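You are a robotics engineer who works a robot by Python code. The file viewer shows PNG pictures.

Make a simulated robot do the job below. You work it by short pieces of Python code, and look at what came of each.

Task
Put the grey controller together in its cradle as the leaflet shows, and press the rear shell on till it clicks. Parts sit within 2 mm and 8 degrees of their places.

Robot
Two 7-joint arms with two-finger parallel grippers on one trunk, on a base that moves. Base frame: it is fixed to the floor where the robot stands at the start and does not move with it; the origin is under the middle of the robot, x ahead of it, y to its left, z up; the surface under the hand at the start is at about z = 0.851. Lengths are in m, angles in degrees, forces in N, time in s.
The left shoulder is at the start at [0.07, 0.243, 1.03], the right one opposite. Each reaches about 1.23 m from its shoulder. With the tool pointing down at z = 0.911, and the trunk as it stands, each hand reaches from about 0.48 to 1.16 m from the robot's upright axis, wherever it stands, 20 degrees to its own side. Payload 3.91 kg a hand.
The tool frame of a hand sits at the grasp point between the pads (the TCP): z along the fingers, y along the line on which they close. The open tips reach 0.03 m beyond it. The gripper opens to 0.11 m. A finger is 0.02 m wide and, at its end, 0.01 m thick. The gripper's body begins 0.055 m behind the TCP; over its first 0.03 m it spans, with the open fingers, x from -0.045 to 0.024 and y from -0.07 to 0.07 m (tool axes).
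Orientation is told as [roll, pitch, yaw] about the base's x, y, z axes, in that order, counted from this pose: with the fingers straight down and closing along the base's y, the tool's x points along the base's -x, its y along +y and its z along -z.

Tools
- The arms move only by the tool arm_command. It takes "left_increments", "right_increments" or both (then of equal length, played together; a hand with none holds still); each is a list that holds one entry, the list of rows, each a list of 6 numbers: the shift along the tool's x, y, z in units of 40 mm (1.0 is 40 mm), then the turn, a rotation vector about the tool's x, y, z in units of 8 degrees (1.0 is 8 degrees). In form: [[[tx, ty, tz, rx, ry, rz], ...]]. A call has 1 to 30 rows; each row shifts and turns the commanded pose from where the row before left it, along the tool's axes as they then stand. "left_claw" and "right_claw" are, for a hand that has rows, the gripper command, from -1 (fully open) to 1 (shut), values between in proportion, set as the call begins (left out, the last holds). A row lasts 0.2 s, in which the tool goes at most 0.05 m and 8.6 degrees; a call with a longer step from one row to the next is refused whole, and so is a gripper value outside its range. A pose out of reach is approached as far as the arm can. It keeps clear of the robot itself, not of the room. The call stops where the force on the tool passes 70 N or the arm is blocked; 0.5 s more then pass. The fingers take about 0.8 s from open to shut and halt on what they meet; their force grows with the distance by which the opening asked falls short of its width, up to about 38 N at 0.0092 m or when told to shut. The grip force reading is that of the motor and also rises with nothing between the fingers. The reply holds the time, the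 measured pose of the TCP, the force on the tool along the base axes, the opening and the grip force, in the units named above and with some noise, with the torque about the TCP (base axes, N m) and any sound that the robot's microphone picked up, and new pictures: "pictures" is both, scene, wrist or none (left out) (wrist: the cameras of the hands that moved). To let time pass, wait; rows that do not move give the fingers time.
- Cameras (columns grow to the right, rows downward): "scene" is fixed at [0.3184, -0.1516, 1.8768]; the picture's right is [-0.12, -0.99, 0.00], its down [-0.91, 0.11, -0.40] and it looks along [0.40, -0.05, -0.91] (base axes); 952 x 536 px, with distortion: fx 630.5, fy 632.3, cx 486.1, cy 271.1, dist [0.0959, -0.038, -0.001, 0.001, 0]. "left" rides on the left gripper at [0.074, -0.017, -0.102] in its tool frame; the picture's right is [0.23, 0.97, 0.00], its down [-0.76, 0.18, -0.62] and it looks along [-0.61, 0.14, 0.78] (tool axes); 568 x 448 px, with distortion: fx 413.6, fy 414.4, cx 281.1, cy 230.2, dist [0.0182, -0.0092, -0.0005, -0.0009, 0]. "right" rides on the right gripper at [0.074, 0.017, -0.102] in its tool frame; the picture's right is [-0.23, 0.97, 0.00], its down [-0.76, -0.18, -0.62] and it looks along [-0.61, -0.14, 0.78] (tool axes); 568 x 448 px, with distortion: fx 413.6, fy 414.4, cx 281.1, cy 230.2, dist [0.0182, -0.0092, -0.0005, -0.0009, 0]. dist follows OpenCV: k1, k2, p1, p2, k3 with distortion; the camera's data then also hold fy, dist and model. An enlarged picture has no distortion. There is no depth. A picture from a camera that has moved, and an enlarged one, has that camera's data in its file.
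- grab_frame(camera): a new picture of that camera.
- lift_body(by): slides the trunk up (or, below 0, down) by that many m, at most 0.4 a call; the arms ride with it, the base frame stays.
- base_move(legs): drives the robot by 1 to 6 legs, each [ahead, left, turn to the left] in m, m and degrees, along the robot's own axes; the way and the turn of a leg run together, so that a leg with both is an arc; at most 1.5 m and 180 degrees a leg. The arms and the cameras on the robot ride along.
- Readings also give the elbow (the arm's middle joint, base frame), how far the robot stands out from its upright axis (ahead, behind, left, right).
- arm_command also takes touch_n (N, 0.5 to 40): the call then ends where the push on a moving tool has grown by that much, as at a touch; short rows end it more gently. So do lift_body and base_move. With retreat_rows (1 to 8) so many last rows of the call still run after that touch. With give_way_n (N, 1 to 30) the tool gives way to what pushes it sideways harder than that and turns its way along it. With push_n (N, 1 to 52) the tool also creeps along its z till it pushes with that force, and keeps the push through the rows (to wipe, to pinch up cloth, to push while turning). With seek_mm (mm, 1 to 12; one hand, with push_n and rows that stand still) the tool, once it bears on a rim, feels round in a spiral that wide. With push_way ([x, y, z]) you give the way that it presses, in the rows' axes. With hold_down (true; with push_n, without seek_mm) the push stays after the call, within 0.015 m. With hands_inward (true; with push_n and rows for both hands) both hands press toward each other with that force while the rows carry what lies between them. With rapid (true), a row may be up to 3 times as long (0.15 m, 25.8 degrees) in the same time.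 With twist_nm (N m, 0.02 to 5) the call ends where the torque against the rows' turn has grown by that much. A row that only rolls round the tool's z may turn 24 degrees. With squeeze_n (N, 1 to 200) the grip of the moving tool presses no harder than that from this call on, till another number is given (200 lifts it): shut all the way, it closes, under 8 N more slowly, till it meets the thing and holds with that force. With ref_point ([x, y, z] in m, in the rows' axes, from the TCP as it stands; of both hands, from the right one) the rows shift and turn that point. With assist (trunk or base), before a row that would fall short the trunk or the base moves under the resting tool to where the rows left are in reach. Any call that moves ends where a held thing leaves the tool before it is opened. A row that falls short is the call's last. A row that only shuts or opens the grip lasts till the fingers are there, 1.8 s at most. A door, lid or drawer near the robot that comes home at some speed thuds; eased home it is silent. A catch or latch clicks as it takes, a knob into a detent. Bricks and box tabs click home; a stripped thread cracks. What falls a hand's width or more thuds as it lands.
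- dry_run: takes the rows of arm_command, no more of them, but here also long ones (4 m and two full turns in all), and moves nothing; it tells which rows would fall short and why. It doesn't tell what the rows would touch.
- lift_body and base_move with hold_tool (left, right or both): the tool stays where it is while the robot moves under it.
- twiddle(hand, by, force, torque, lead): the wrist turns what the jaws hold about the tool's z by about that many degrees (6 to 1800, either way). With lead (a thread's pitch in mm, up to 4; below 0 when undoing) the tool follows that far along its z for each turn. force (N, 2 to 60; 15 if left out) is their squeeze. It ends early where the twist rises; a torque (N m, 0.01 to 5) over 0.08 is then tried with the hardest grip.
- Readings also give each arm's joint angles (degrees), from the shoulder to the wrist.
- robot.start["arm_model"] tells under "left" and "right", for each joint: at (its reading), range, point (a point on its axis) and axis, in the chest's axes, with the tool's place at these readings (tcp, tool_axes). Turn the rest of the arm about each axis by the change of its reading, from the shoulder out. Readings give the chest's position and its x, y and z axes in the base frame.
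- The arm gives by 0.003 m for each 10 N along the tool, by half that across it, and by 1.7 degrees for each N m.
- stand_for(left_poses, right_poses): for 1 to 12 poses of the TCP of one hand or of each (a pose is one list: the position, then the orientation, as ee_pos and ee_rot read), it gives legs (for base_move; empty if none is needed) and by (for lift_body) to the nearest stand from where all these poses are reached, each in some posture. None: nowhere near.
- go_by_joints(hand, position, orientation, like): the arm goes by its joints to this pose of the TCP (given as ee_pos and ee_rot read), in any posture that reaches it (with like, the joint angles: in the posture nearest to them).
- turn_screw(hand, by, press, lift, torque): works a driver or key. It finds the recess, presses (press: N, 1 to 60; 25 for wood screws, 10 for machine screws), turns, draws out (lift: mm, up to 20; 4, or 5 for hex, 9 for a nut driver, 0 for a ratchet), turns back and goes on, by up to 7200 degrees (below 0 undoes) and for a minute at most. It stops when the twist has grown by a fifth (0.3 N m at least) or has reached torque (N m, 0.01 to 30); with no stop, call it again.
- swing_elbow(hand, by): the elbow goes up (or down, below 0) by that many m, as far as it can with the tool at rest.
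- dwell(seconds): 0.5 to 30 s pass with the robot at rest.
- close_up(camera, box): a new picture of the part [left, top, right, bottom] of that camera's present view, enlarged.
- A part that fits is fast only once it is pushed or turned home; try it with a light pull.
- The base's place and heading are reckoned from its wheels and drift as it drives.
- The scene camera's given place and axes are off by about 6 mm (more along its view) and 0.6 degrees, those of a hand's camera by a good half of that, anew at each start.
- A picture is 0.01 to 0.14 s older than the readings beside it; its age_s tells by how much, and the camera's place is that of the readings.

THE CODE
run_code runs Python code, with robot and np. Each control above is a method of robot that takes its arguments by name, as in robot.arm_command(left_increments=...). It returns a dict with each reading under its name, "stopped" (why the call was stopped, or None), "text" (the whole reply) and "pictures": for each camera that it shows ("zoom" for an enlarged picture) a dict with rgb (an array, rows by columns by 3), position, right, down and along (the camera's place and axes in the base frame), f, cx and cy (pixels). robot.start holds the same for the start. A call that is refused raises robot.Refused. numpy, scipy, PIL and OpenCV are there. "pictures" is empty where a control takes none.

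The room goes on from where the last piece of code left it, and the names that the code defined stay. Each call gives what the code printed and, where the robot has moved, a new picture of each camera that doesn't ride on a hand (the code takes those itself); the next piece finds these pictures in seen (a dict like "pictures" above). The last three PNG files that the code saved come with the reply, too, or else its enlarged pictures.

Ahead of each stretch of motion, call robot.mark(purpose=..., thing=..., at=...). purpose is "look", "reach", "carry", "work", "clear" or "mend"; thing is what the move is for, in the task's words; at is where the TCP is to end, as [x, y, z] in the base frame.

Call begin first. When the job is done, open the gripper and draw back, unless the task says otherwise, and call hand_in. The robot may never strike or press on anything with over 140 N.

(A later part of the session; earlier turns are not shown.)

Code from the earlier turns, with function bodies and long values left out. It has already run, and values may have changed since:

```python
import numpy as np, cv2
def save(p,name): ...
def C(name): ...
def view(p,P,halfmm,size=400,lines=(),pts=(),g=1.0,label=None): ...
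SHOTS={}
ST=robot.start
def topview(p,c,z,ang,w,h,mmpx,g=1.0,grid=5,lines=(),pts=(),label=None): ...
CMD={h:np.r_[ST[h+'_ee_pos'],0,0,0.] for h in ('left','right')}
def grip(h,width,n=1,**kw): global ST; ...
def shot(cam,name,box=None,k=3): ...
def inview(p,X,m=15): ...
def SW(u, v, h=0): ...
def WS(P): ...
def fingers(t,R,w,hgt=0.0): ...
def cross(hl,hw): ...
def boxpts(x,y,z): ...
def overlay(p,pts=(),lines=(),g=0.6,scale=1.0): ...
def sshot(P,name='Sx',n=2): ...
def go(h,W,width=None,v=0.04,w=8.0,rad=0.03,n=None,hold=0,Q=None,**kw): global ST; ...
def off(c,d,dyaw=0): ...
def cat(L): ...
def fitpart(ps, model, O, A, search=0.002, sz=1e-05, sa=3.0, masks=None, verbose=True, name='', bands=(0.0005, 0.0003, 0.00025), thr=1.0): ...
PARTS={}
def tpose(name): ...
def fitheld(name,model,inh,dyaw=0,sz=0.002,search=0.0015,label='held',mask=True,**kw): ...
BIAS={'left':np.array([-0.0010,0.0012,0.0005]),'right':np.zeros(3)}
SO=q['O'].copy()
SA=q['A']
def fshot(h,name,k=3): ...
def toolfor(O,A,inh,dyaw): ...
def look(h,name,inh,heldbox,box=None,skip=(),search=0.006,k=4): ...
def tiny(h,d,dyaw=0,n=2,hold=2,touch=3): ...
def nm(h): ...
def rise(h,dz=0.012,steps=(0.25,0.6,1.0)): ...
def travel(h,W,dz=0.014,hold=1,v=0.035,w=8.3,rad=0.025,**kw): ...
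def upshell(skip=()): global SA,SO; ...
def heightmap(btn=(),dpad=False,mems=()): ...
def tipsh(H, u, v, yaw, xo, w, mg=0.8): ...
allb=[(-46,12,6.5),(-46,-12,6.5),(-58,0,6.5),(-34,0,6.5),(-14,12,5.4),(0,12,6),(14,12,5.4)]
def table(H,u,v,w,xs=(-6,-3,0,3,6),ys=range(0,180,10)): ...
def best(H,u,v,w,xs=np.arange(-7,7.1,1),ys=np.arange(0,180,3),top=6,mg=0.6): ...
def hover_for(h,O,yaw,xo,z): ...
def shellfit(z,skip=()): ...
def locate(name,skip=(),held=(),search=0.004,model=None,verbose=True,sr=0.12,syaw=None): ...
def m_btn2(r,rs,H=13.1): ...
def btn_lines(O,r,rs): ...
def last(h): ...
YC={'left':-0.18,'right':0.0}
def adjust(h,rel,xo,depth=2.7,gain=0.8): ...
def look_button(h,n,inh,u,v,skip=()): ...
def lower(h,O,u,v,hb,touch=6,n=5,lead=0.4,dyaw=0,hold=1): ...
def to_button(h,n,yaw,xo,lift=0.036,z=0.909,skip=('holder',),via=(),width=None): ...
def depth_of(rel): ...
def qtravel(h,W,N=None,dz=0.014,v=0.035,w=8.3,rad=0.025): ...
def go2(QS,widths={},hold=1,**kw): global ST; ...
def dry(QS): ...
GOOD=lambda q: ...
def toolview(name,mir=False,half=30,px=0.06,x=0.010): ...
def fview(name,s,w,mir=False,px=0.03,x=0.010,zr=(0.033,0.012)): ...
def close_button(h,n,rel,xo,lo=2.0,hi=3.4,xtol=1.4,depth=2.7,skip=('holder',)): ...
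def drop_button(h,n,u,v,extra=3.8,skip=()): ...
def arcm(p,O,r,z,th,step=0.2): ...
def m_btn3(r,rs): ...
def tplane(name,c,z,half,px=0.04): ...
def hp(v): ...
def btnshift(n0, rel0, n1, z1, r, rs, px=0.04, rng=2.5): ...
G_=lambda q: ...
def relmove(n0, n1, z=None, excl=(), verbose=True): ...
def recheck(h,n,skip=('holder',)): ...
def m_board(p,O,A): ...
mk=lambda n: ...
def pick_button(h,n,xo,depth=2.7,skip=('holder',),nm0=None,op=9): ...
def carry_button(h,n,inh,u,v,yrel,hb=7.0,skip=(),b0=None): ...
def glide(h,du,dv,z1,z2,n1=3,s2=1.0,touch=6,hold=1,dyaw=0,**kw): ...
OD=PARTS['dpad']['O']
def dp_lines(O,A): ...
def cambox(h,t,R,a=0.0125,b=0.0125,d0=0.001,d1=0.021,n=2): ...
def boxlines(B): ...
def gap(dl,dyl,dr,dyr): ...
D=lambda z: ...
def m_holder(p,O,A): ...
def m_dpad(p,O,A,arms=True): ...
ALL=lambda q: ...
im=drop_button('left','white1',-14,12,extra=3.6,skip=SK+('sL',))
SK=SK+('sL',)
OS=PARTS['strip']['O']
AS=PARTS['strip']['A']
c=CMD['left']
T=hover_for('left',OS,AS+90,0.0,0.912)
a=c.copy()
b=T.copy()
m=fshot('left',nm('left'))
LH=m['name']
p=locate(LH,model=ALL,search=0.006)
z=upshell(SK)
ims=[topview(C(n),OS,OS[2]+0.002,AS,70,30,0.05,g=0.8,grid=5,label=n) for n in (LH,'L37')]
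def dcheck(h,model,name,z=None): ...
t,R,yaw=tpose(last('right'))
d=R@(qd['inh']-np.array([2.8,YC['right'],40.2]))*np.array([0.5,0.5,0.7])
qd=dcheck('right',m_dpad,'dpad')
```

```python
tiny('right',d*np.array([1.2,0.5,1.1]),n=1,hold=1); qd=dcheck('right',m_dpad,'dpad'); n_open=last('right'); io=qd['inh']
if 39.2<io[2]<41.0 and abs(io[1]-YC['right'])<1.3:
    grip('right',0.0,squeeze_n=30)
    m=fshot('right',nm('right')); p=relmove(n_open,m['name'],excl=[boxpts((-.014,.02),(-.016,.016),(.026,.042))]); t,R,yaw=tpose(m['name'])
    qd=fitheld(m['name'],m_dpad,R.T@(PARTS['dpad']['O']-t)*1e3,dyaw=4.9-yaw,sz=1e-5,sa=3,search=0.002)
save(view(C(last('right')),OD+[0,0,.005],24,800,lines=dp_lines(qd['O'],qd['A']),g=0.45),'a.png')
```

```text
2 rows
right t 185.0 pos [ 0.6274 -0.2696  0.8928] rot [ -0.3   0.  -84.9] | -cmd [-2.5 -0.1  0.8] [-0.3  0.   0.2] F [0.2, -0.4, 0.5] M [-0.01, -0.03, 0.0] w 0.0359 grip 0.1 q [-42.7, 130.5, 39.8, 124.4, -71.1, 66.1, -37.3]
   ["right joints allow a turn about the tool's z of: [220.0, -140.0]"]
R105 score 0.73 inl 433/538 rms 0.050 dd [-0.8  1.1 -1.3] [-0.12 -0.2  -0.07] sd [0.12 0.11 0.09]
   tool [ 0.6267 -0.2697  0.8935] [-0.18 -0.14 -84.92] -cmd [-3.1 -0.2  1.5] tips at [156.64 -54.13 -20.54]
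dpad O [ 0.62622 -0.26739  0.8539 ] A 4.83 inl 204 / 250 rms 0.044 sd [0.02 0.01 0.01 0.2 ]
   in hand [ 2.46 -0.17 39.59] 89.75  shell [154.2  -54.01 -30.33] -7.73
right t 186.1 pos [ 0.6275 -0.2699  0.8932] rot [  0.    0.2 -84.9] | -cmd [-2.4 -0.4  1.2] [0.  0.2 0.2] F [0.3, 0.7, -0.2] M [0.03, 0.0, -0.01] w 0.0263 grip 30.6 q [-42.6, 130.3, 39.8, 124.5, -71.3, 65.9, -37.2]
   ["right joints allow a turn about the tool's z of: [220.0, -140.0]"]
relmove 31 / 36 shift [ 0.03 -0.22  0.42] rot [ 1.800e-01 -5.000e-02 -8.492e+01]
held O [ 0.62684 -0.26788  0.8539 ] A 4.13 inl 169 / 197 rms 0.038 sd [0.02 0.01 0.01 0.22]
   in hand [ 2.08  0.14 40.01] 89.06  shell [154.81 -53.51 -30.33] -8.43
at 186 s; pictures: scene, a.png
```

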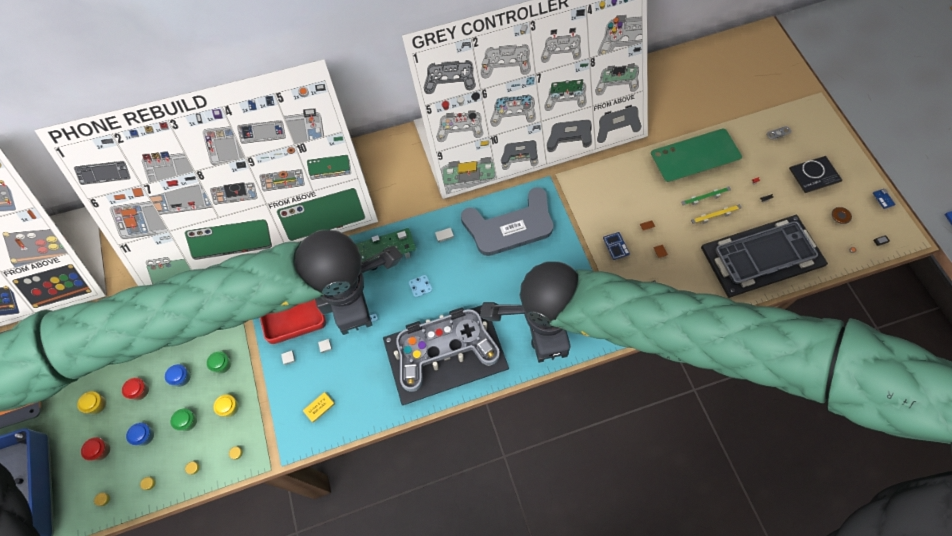

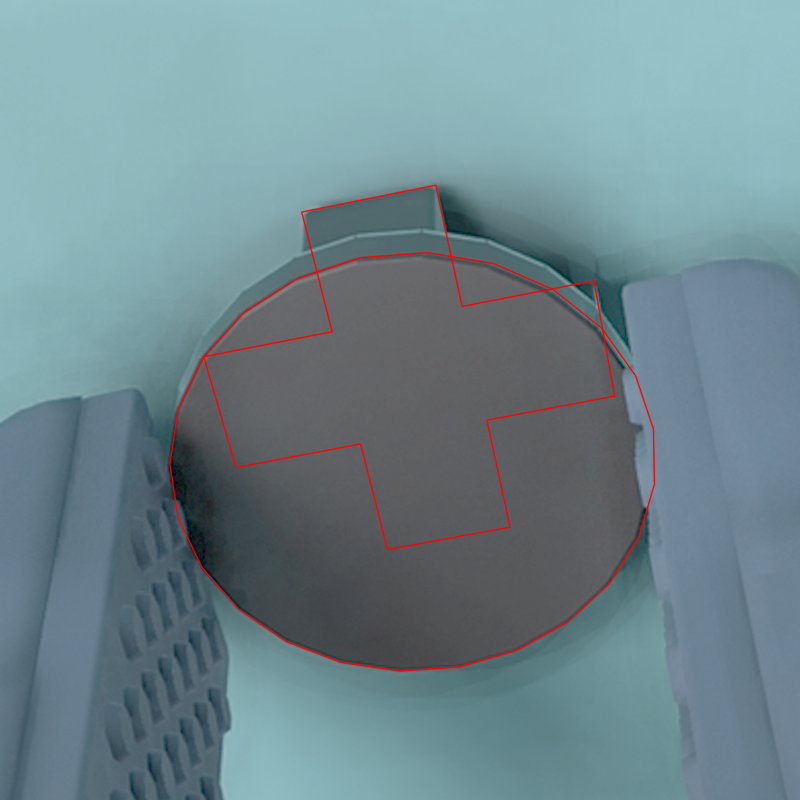

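```python
src='''
def carry(h,name,inh,dyaw,O,A,b0,up=0.018,what=None,first=0.012,via=(),v=0.028,skip=(),heldbox=(),f0=0.12,box=None):
    c=CMD[h]; T=toolfor(O,A,inh,dyaw); T[:3]-=b0; top=T[2]+up; PARTS.pop(name,None)
    robot.mark(purpose='carry',thing=what or name,at=[float(T[0]),float(T[1]),float(T[2]-0.01)])
    a=c.copy(); a[2]=top; a[:2]+=(T-c)[:2]*f0; a[5]+=(T-c)[5]*0.15; b=T.copy(); b[2]=top
    go(h,[off(c,[0,0,first]),a]+list(via)+[b,T],v=v,rad=0.02,hold=1)
def lookpart(h,model,inh,dyaw,skip,heldbox,sz=1e-5,box=None,k=4,sa=1.5,search=0.001):
    n=nm(h); O,yaw=look(h,n,inh,heldbox,skip=skip,box=box,k=k)
    q=fitheld(n,model,inh,dyaw,sz=sz,search=search,sa=sa); return q
'''
open('lib33.py','w').write(src); exec(src)
INH=qd['inh'].copy(); DY=qd['dyaw']; HB=[boxpts((-.013,.017),(-.015,.015),(.026,.041))]
carry('right','dpad',INH,DY,SW(46,0,10),SA,np.array([-0.0028,0.0,0.0022]),what='D-pad to the cross hole')
qd=lookpart('right',m_dpad,INH,DY,SK,HB)
def dview(q): 
    t,R,_=tpose(last('right'))
    return view(C(last('right')),q['O']+[0,0,.003],32,900,lines=dp_lines(q['O'],q['A'])+[(np.array([SW(46+a,b,0) for a,b in cross(12.3,4.3)]),(0,255,0))]+[(f,(0,255,255)) for f in fingers(t,R,ST['right_width'])],g=0.5)
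save(dview(qd),'a.png')
```

```text
10 rows
right t 188.4 pos [ 0.6571 -0.1488  0.9333] rot [  0.    0.3 -76.4] | -cmd [-1.5  3.3  1.3] [0.  0.3 0.1] F [-0.7, 0.8, 0.2] M [0.01, -0.01, 0.05] w 0.0263 grip 30.4 q [-46.3, 142.8, 48.5, 119.2, -64.4, 65.2, -39.8]
   ["right joints allow a turn about the tool's z of: [210.0, -130.0]"]
R107 score 0.73 inl 561/609 rms 0.048 dd [-1.7  1.3 -1.1] [-0.03 -0.28 -0.03] sd [0.15 0.14 0.05]
   tool [ 0.6557 -0.1499  0.9344] [0.20 0.14 -76.40] -cmd [-2.9  2.2  2.3] tips at [45.84  0.4  20.32]
   part at [43.74  0.54 10.12] yaw-SA -88.96
held O [ 0.65542 -0.14774  0.89436] A 12.39 inl 183 / 198 rms 0.05 sd [0.02 0.02 0.01 0.23]
   in hand [ 2.06  0.1  40.  ] 88.79  shell [43.76  0.5  10.12] -0.17
at 188 s; pictures: scene, a.png
```

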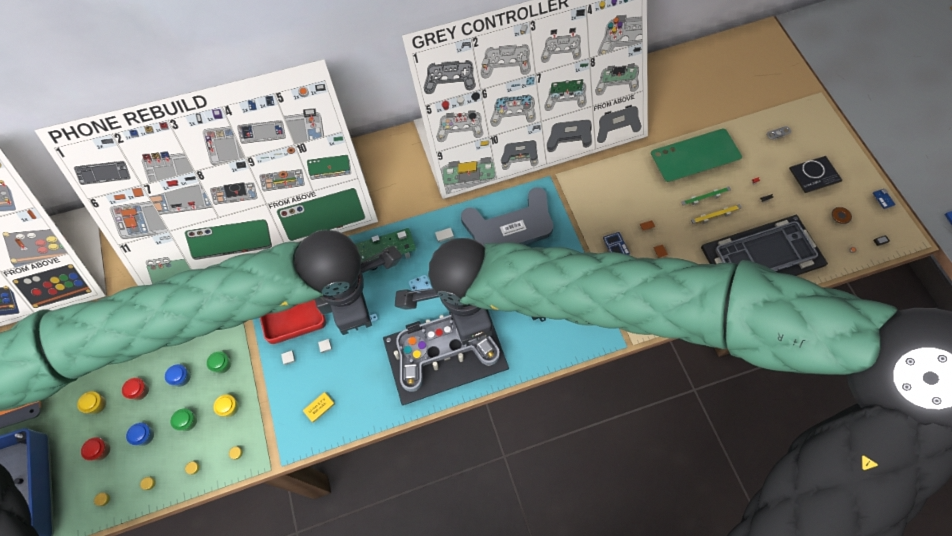

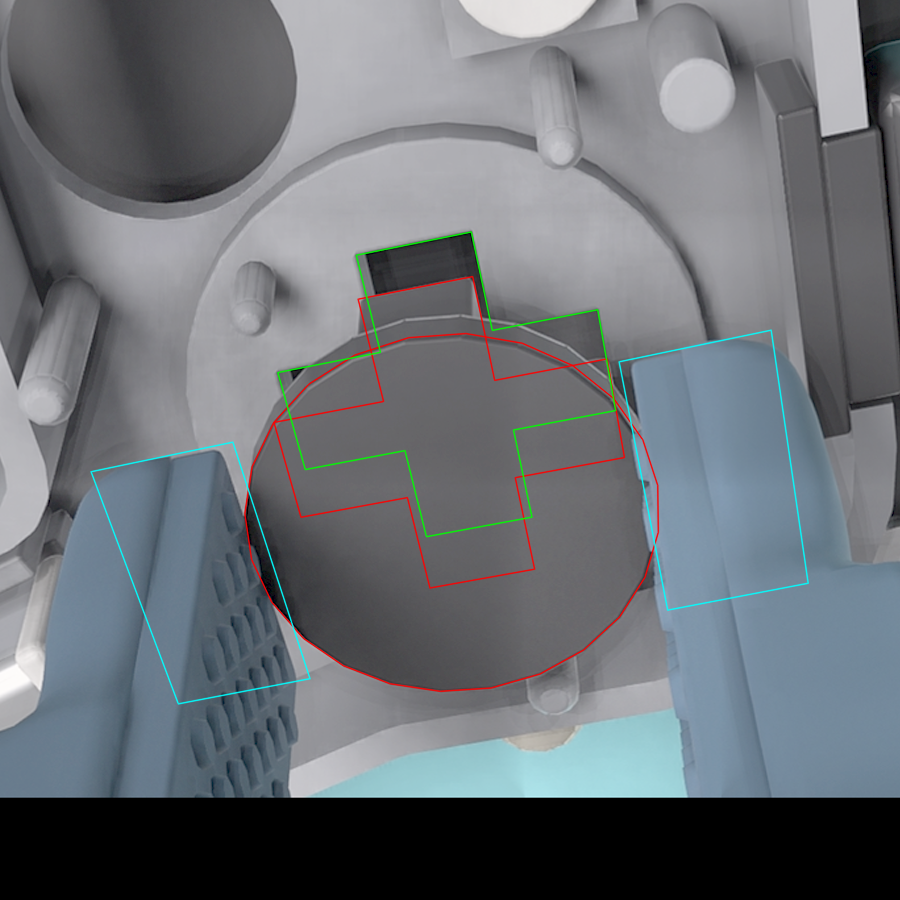

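```python
lower('right',qd['O'],45.4,0.15,1.0)
qd=lookpart('right',m_dpad,INH,DY,SK,HB); save(dview(qd),'a.png')
```

```text
6 rows
right t 189.8 pos [ 0.6558 -0.1519  0.9252] rot [  0.    0.3 -76.5] | -cmd [-2.8  1.9  2.3] [ 0.   0.3 -0. ] F [-0.2, -0.7, 0.3] M [0.01, -0.02, 0.02] w 0.0263 grip 30.4 q [-46.7, 142.7, 48.0, 119.5, -65.1, 64.5, -39.6]
   ["right joints allow a turn about the tool's z of: [210.0, -130.0]"]
R108 score 0.64 inl 516/582 rms 0.047 dd [-1.7  1.9 -0.1] [ 0.06 -0.14 -0.05] sd [0.16 0.14 0.06]
   tool [ 0.6553 -0.1525  0.9257] [0.07 0.27 -76.45] -cmd [-3.3  1.3  2.8] tips at [48.18 -0.65 11.65]
   part at [46.05 -0.53  1.45] yaw-SA -89.01
held O [ 0.65489 -0.15024  0.88569] A 12.34 inl 165 / 197 rms 0.049 sd [0.02 0.02 0.01 0.24]
   in hand [ 2.04  0.12 40.01] 88.79  shell [46.09 -0.56  1.45] -0.22
at 190 s; pictures: scene, a.png
```

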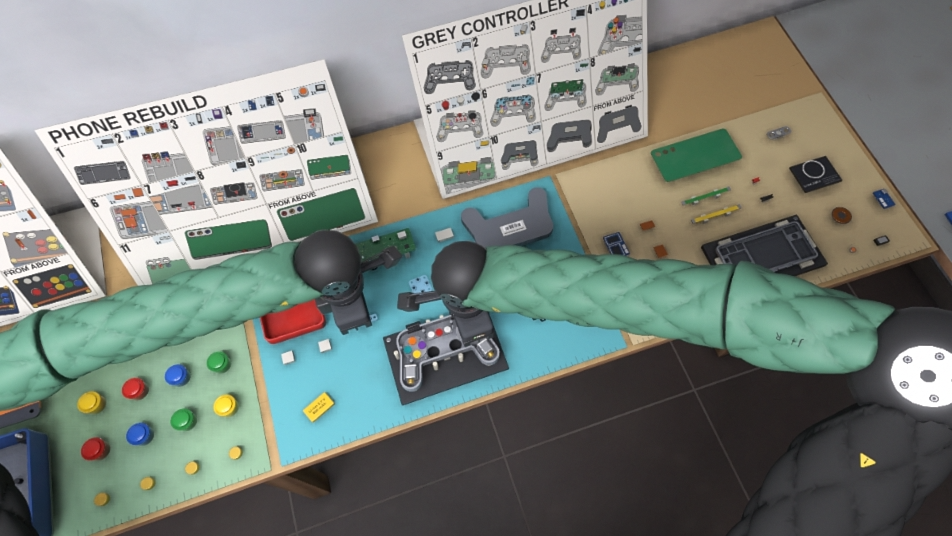

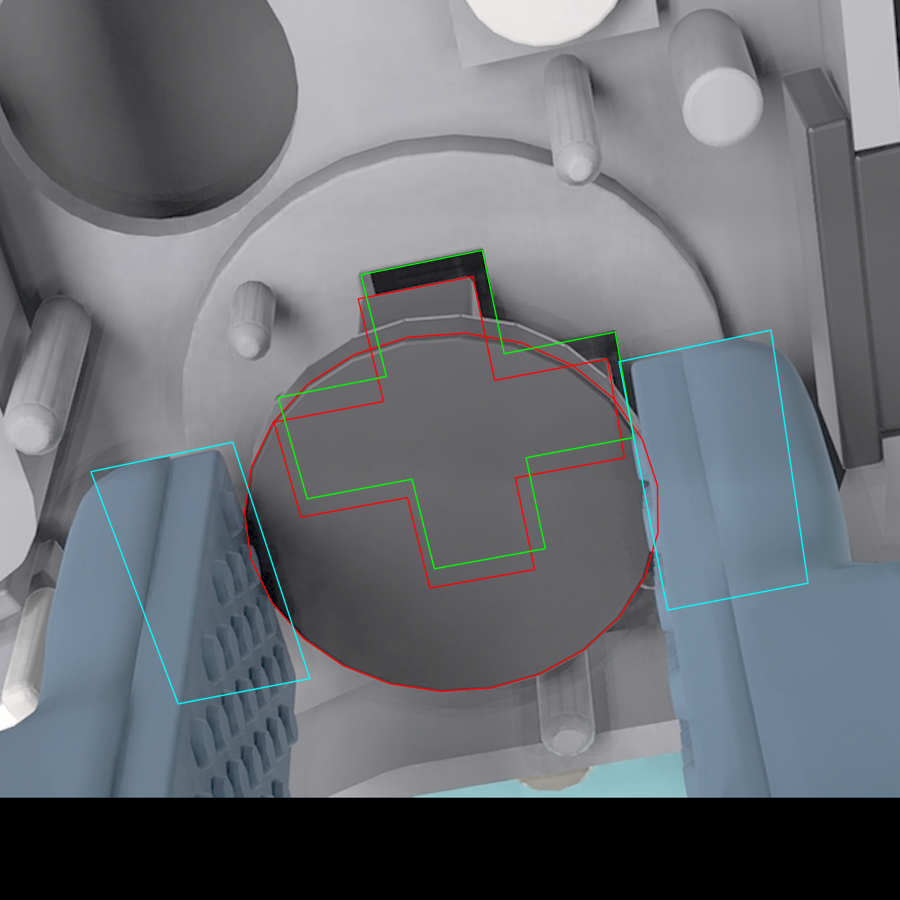

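```python
glide('right',0.0,0.4,1.8,1.8,n1=3,s2=0.6,touch=5)
qd=lookpart('right',m_dpad,INH,DY,SK,HB); save(dview(qd),'a.png')
```

```text
7 rows
right t 191.9 pos [ 0.658  -0.1523  0.9225] rot [  0.    0.4 -76.5] | -cmd [-1.   1.4  2.3] [ 0.   0.4 -0. ] F [0.2, 1.2, 1.4] M [0.05, 0.01, 0.02] w 0.0263 grip 30.0 q [-46.9, 142.7, 47.8, 119.3, -65.2, 64.3, -39.7]
   ["right joints allow a turn about the tool's z of: [210.0, -130.0]", 'stopped in row 7 (right hand): the force on the tool changed by as much as was asked; the commanded pose now l']
R109 score 0.64 inl 508/569 rms 0.044 dd [-1.9  1.6 -1.5] [ 0.   -0.1  -0.02] sd [0.16 0.14 0.06]
   tool [ 0.6566 -0.1532  0.9233] [0.10 0.38 -76.47] -cmd [-2.4  0.5  3.1] tips at [49.12  0.53  9.27]
   part at [46.98  0.66 -0.92] yaw-SA -89.02
held O [ 0.65624 -0.15089  0.88331] A 12.35 inl 167 / 197 rms 0.046 sd [0.02 0.01 0.01 0.23]
   in hand [ 2.04  0.1  40.01] 88.82  shell [47.01  0.61 -0.92] -0.21
at 192 s; pictures: scene, a.png
```

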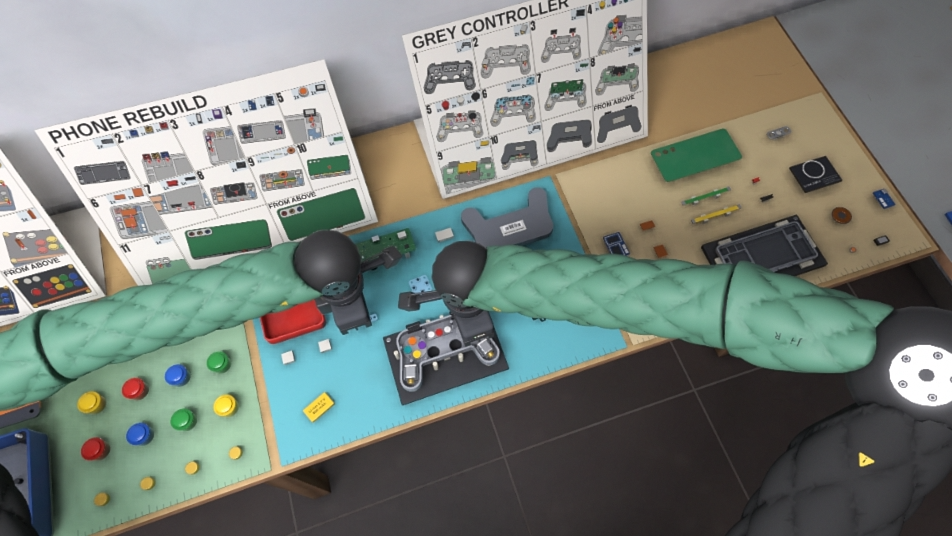

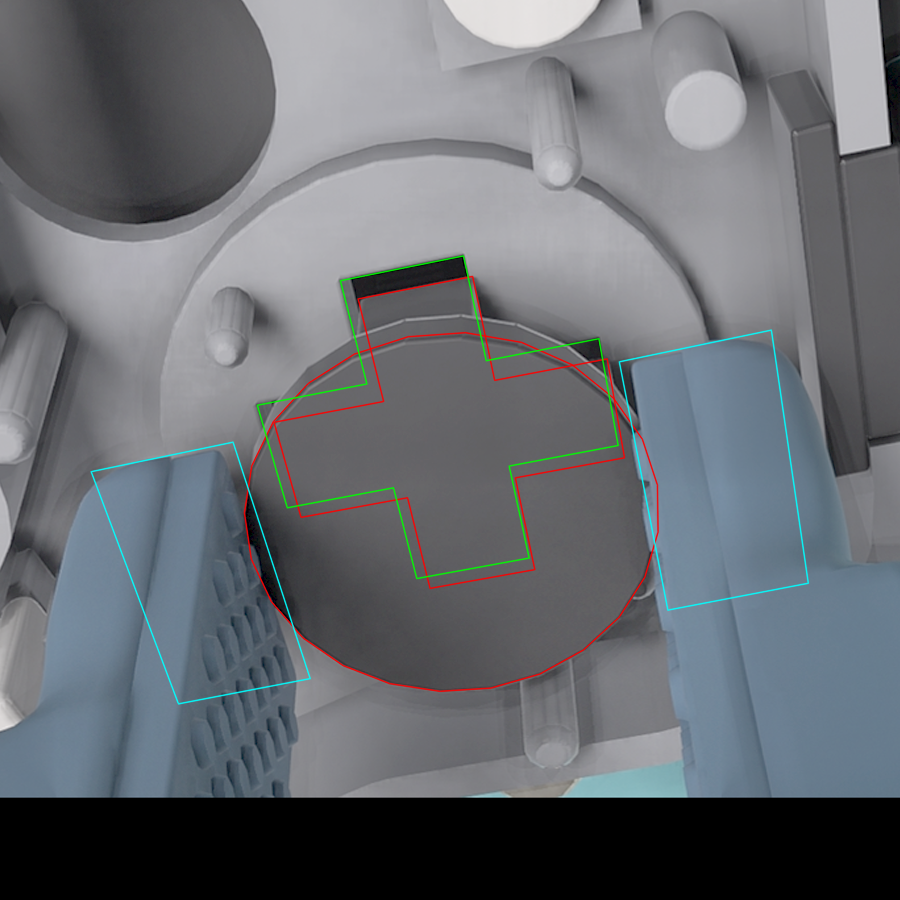

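```python
glide('right',-0.6,-0.42,0.45,0.7,n1=3,s2=0.35,touch=6)
qd=lookpart('right',m_dpad,INH,DY,SK,HB); save(dview(qd),'a.png')
```

```text
6 rows
right t 193.3 pos [ 0.6567 -0.1516  0.9216] rot [ -0.1   0.3 -76.5] | -cmd [-1.7  1.6  2.5] [-0.1  0.3 -0. ] F [0.0, -0.4, 0.1] M [0.0, 0.03, 0.0] w 0.0263 grip 29.8 q [-46.9, 142.9, 47.7, 119.4, -65.3, 64.2, -39.5]
   ["right joints allow a turn about the tool's z of: [210.0, -130.0]"]
R110 score 0.63 inl 503/548 rms 0.048 dd [-1.2  2.7 -0.6] [ 0.15 -0.08 -0.05] sd [0.16 0.15 0.06]
   tool [ 0.6559 -0.1522  0.9218] [0.03 0.23 -76.45] -cmd [-2.5  1.   2.7] tips at [4.814e+01 4.000e-02 7.770e+00]
   part at [46.02  0.16 -2.43] yaw-SA -89.01
held O [ 0.65555 -0.15005  0.88181] A 12.42 inl 161 / 198 rms 0.041 sd [0.02 0.01 0.01 0.27]
   in hand [ 2.05  0.11 40.01] 88.87  shell [46.04  0.13 -2.43] -0.14
at 193 s; pictures: scene, a.png
```

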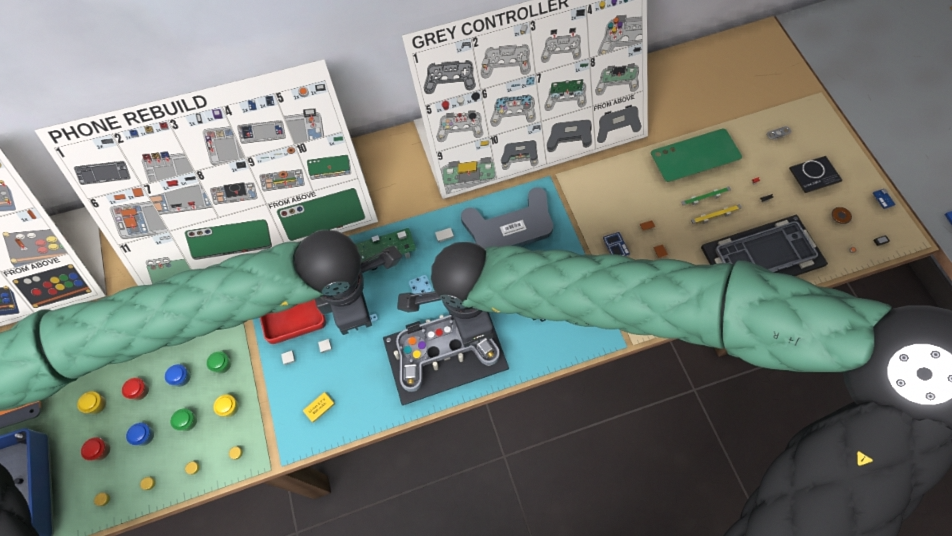

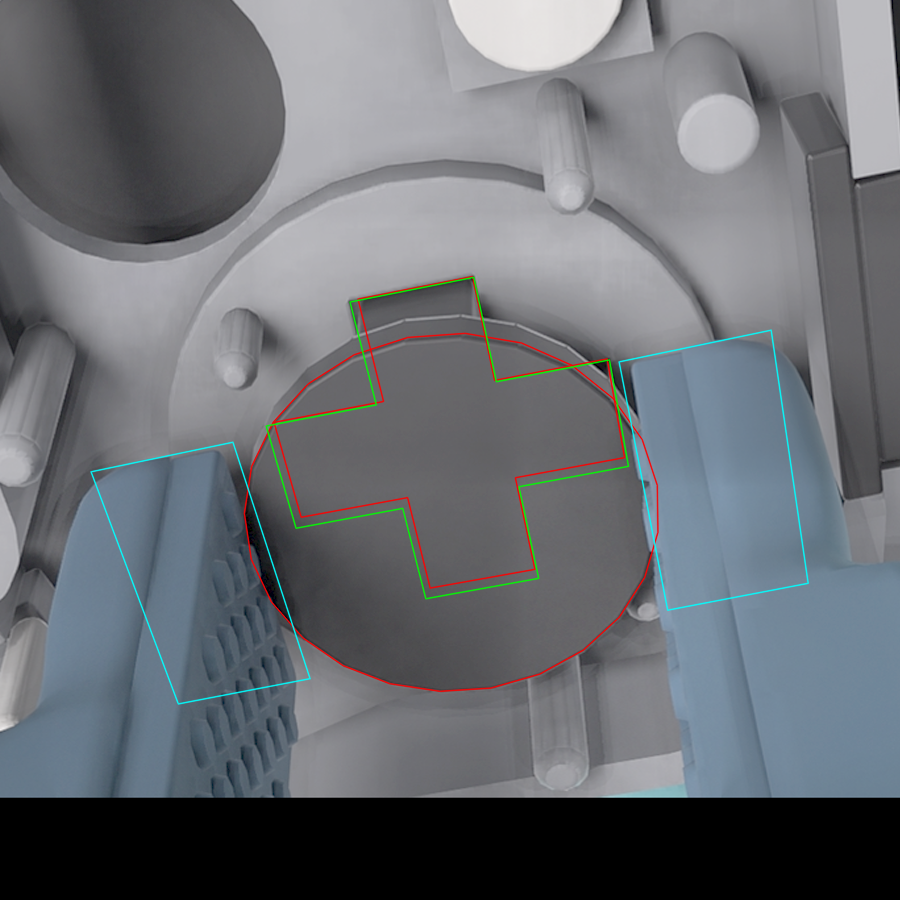

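```python
t,R,_=tpose(last('right')); robot.mark(purpose='clear',thing='D-pad',at=[float(t[0]),float(t[1]),float(t[2]+0.03)])
grip('right',ST['right_width']+0.004,n=2); SK=SK+('cross',)
m=shot('right',nm('right'),[68,0,478,230],k=4); p=locate(m['name'],search=0.005,skip=SK,held=[boxpts((-.016,.02),(-.016,.016),(.028,.04))])
q=fitpart(p,lambda p,O,A:m_dpad(p,O,A,False),SW(46,0,-10),SA,search=0.001,sz=0.002,sa=1,name='dpad',masks=[mk(m['name'])]); print(WS(q['O']))
save(view(p,SW(46,0,2),26,800,lines=dp_lines(SW(46,0,-10),SA)[1:],g=0.5),'a.png')
```

```text
right t 194.5 pos [ 0.6569 -0.1509  0.922 ] rot [  0.1   0.4 -76.7] | -cmd [-1.5  2.3  2.9] [ 0.1  0.4 -0.2] F [0.4, -0.1, 3.2] M [-0.03, -0.23, -0.1] w 0.0383 grip 0.1 q [-46.9, 142.9, 47.8, 119.3, -65.2, 64.2, -39.5]
   ["right joints allow a turn about the tool's z of: [210.0, -130.0]"]
R111 score 0.53 inl 447/531 rms 0.055 dd [-2.3  2.4  0.3] [ 0.14 -0.55 -1.71] sd [0.18 0.15 0.06]
   tool [ 0.655  -0.1526  0.9223] [0.66 0.36 -78.34] -cmd [-3.4  0.6  3.2] tips at [48.27 -0.59  8.22]
dpad O [ 0.65561 -0.14988  0.87416] A 12.93 inl 172 / 207 rms 0.018 sd [0.02 0.05 0.09 0.48]
[ 45.89040484   0.2243374  -10.06935311]
at 195 s; pictures: scene, a.png
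```

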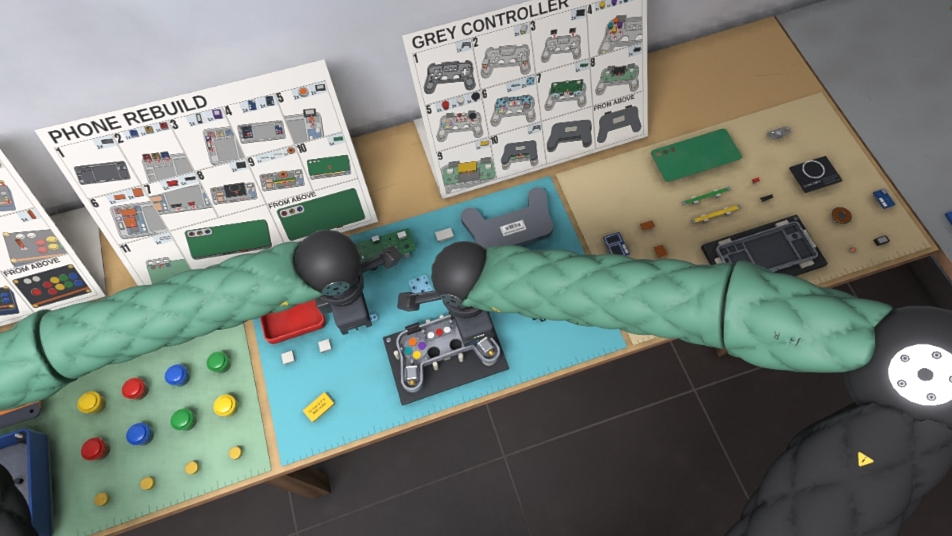

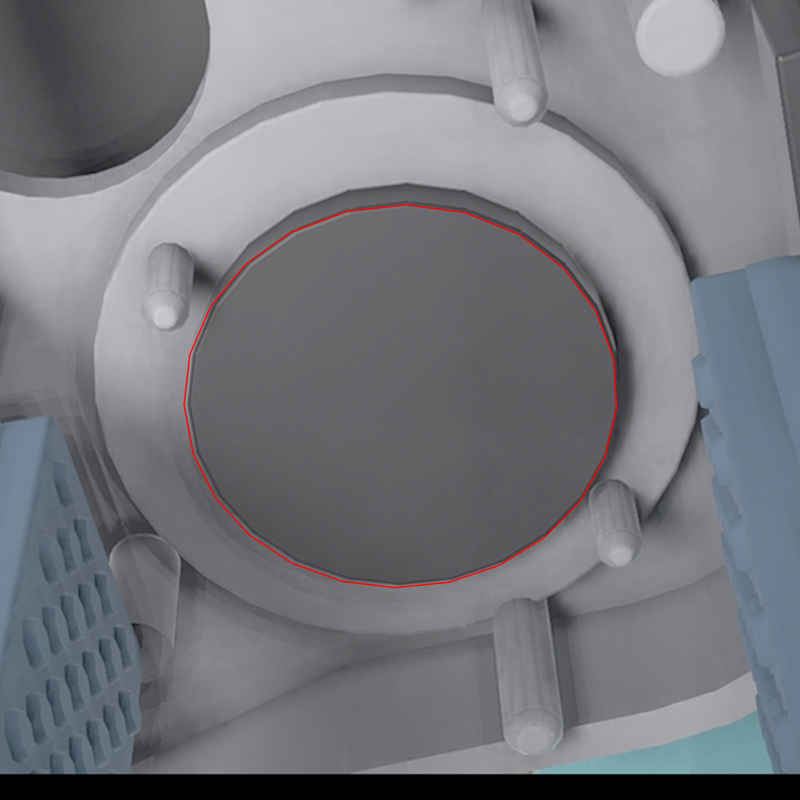

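```python
print(ST['text']); m=fshot('right','tmp'); p=locate('tmp',search=0.005,skip=SK,sr=0.6); t,R,_=tpose('tmp')
save(overlay(p,pts=[m['E']],lines=[(f,(0,255,255)) for f in fingers(t,R,0.0383)]),'a.png')
z=sshot(SW(0,-10)); save(topview(z,SW(0,-10),SO[2]+0.003,SA,190,120,0.2,g=0.7,grid=0),'c.png')
```

```text
time: 194.5
left_ee_pos: [0.7009, 0.0292, 0.9133]
left_ee_rot: [-0.2, 0.1, 102.4]
left_force: [-0.4, -0.1, 0.2]
left_mean force: [-0.01, -0.11, 0.14]
left_moment: [0.0, -0.03, -0.01]
left_width: 0.0122
left_finger_force: 0.1
left_joint angles: [99.4, 33.2, -92.5, 109.9, -82.3, 89.4, -1.1]
left_elbow: [0.536, 0.5098, 1.1085]
right_ee_pos: [0.6569, -0.1509, 0.922]
right_ee_rot: [0.1, 0.4, -76.7]
right_force: [0.4, -0.1, 3.2]
right_mean force: [-0.87, 0.26, 0.6]
right_moment: [-0.03, -0.23, -0.1]
right_width: 0.0383
right_finger_force: 0.1
right_joint angles: [-46.9, 142.9, 47.8, 119.3, -65.2, 64.2, -39.5]
right_elbow: [0.413, -0.5475, 1.3166]
right joints allow a turn about the tool's z of: [210.0, -130.0]
trunk travel left (down, up): [-0.476, 0.464]
robot x, y, heading: [-0.0016, 0.0005, -0.2]
stands out: [0.76, 0.27, 0.584, 0.644]
chest position: [0.0086, -0.0008, 1.0305]
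chest axes: [[1.0, -0.0001, -0.0094], [0.0001, 1.0, 0.0007], [0.0094, -0.0007, 1.0]]
tmp score 0.54 inl 629/706 rms 0.047 dd [-3.3  2.3  0.1] [ 0.08 -0.96 -1.6 ] sd [0.11 0.12 0.04]
   tool [ 0.6549 -0.1526  0.9224] [1.05 0.21 -78.23] -cmd [-3.6  0.6  3.3] tips at [48.23 -0.55  8.38]
at 195 s; pictures: a.png, c.png
```

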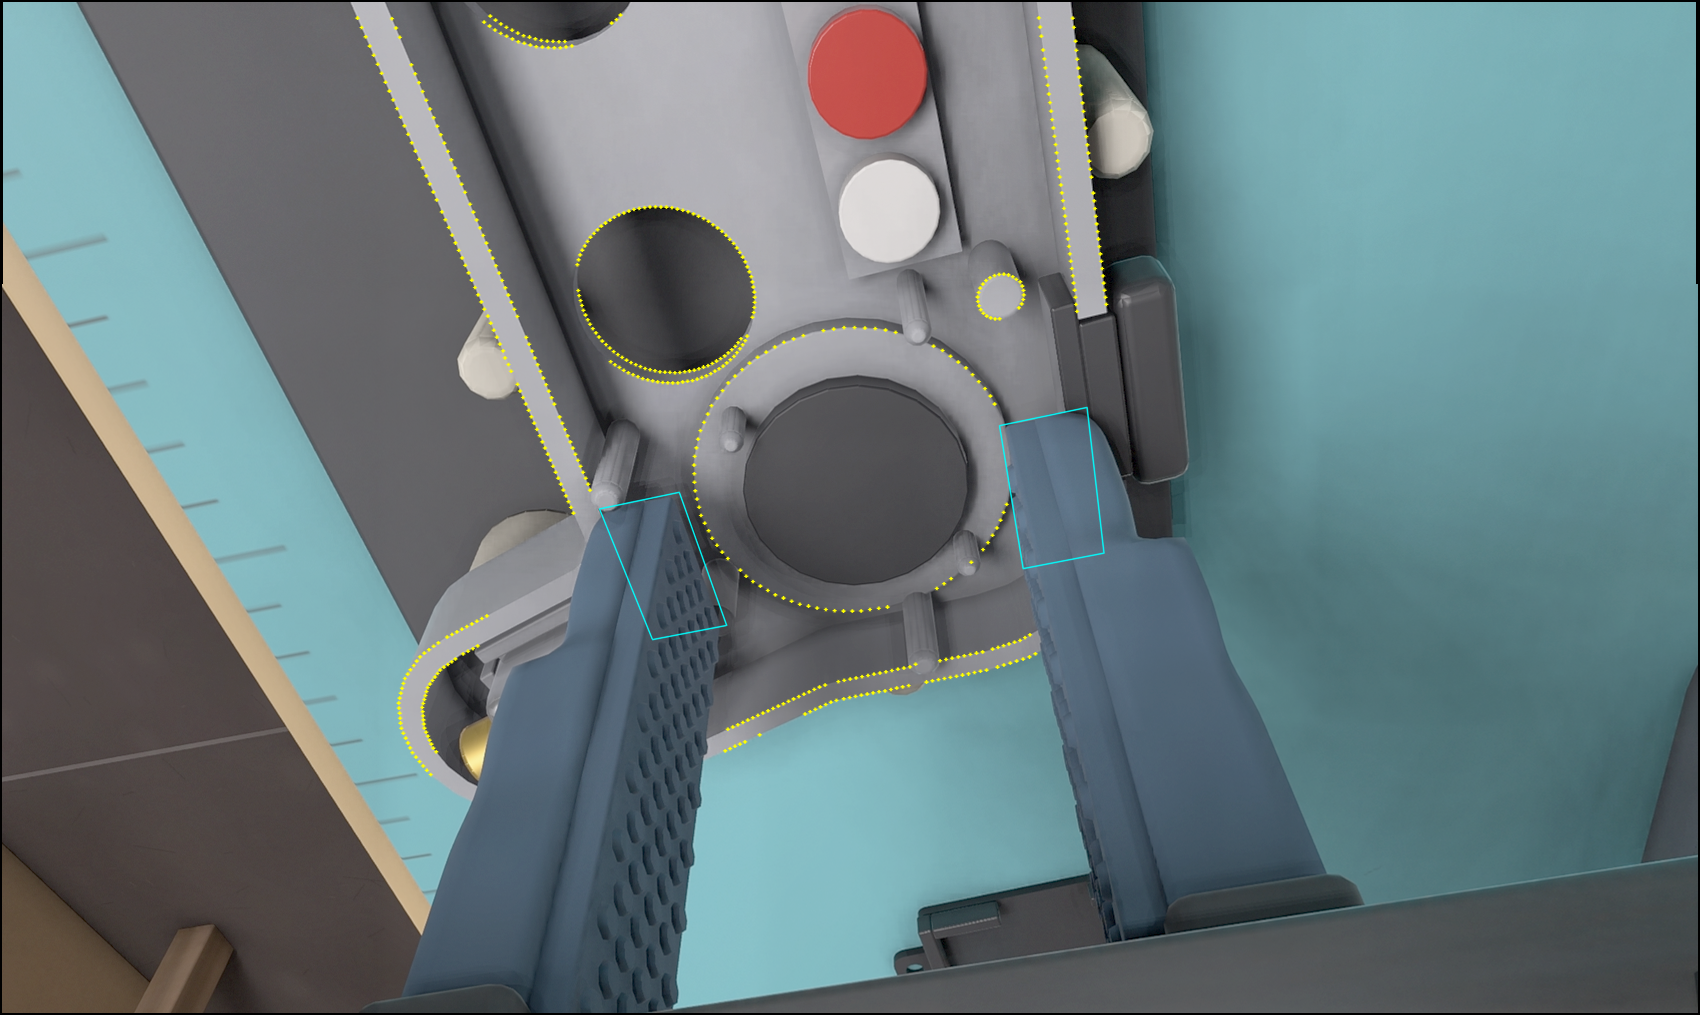

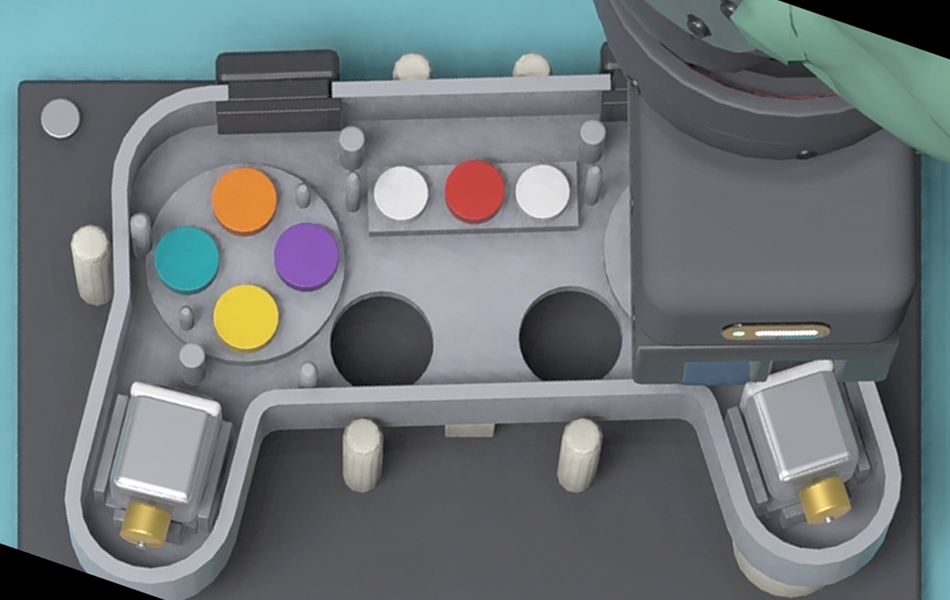

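```python
H=heightmap(allb,dpad=True)
for xo in (-2,0,1,2,3,4,6): print('%4.1f'%xo,'%4.1f'%tipsh(H,46,0,-90,xo,34,0.3),'%4.1f'%tipsh(H,-46,0,90,xo,34,0.3),'%4.1f'%tipsh(H,-46,0,-90,-xo,34,0.3))
OM=PARTS['memB']['O']; AM_=PARTS['memB']['A']
c=CMD['right']; T=hover_for('right',OM,AM_-90,3.0,0.902)
robot.mark(purpose='reach',thing='square blue membrane',at=[float(T[0]),float(T[1]),0.884])
a=c.copy(); a[2]+=0.036; a[:2]+=(T-c)[:2]*0.1; a[5]+=(T-c)[5]*0.1; b=T.copy(); b[2]=0.94; b[:2]-=(T-c)[:2]*0.08
travel('right',[a,b,T],dz=0.014)
m=fshot('right',nm('right')); RH=m['name']; p=locate(RH,model=ALL,search=0.006)
save(overlay(p,pts=[m['E']],scale=0.8),'b.png')
z=upshell(SK); save(topview(z,SW(0,-10),SO[2]+0.003,SA,190,120,0.15,g=0.7,grid=0),'c.png')
```

```text
-2.0 13.8 13.8 13.8
 0.0 13.8 13.8 13.8
 1.0  9.1  9.1  9.1
 2.0  9.1  9.1  9.1
 3.0  9.1  9.1  9.1
 4.0 10.0 10.0 10.0
 6.0 10.0 10.0 10.0
13 rows
right t 197.4 pos [ 0.691  -0.3451  0.902 ] rot [  0.2   0.2 -41.3] | -cmd [-1.3 -1.   2.2] [0.2 0.2 0.1] F [-0.3, 0.1, -0.3] M [-0.02, -0.01, 0.01] w 0.0299 grip 0.1 q [-47.8, 124.2, 44.7, 115.0, -73.0, 73.1, -91.1]
   ["right joints allow a turn about the tool's z of: [280.0, -80.0]"]
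R112 score 0.59 inl 253/402 rms 0.068 dd [-1.8  1.2 -2.2] [-0.14  0.11  0.39] sd [0.3  0.28 0.11]
   tool [ 0.6903 -0.3445  0.9034] [0.16 0.28 -40.88] -cmd [-2.  -0.4  3.6] tips at [243.22  -8.21 -10.61]
shell O [ 0.64434 -0.10467  0.88423] A 12.46 inl 1578 / 1666 rms 0.037 sd [0.01 0.01 0.01 0.01]
shell moved [-0.69 -0.95  0.  ] -0.1
at 197 s; pictures: scene, b.png, c.png
```

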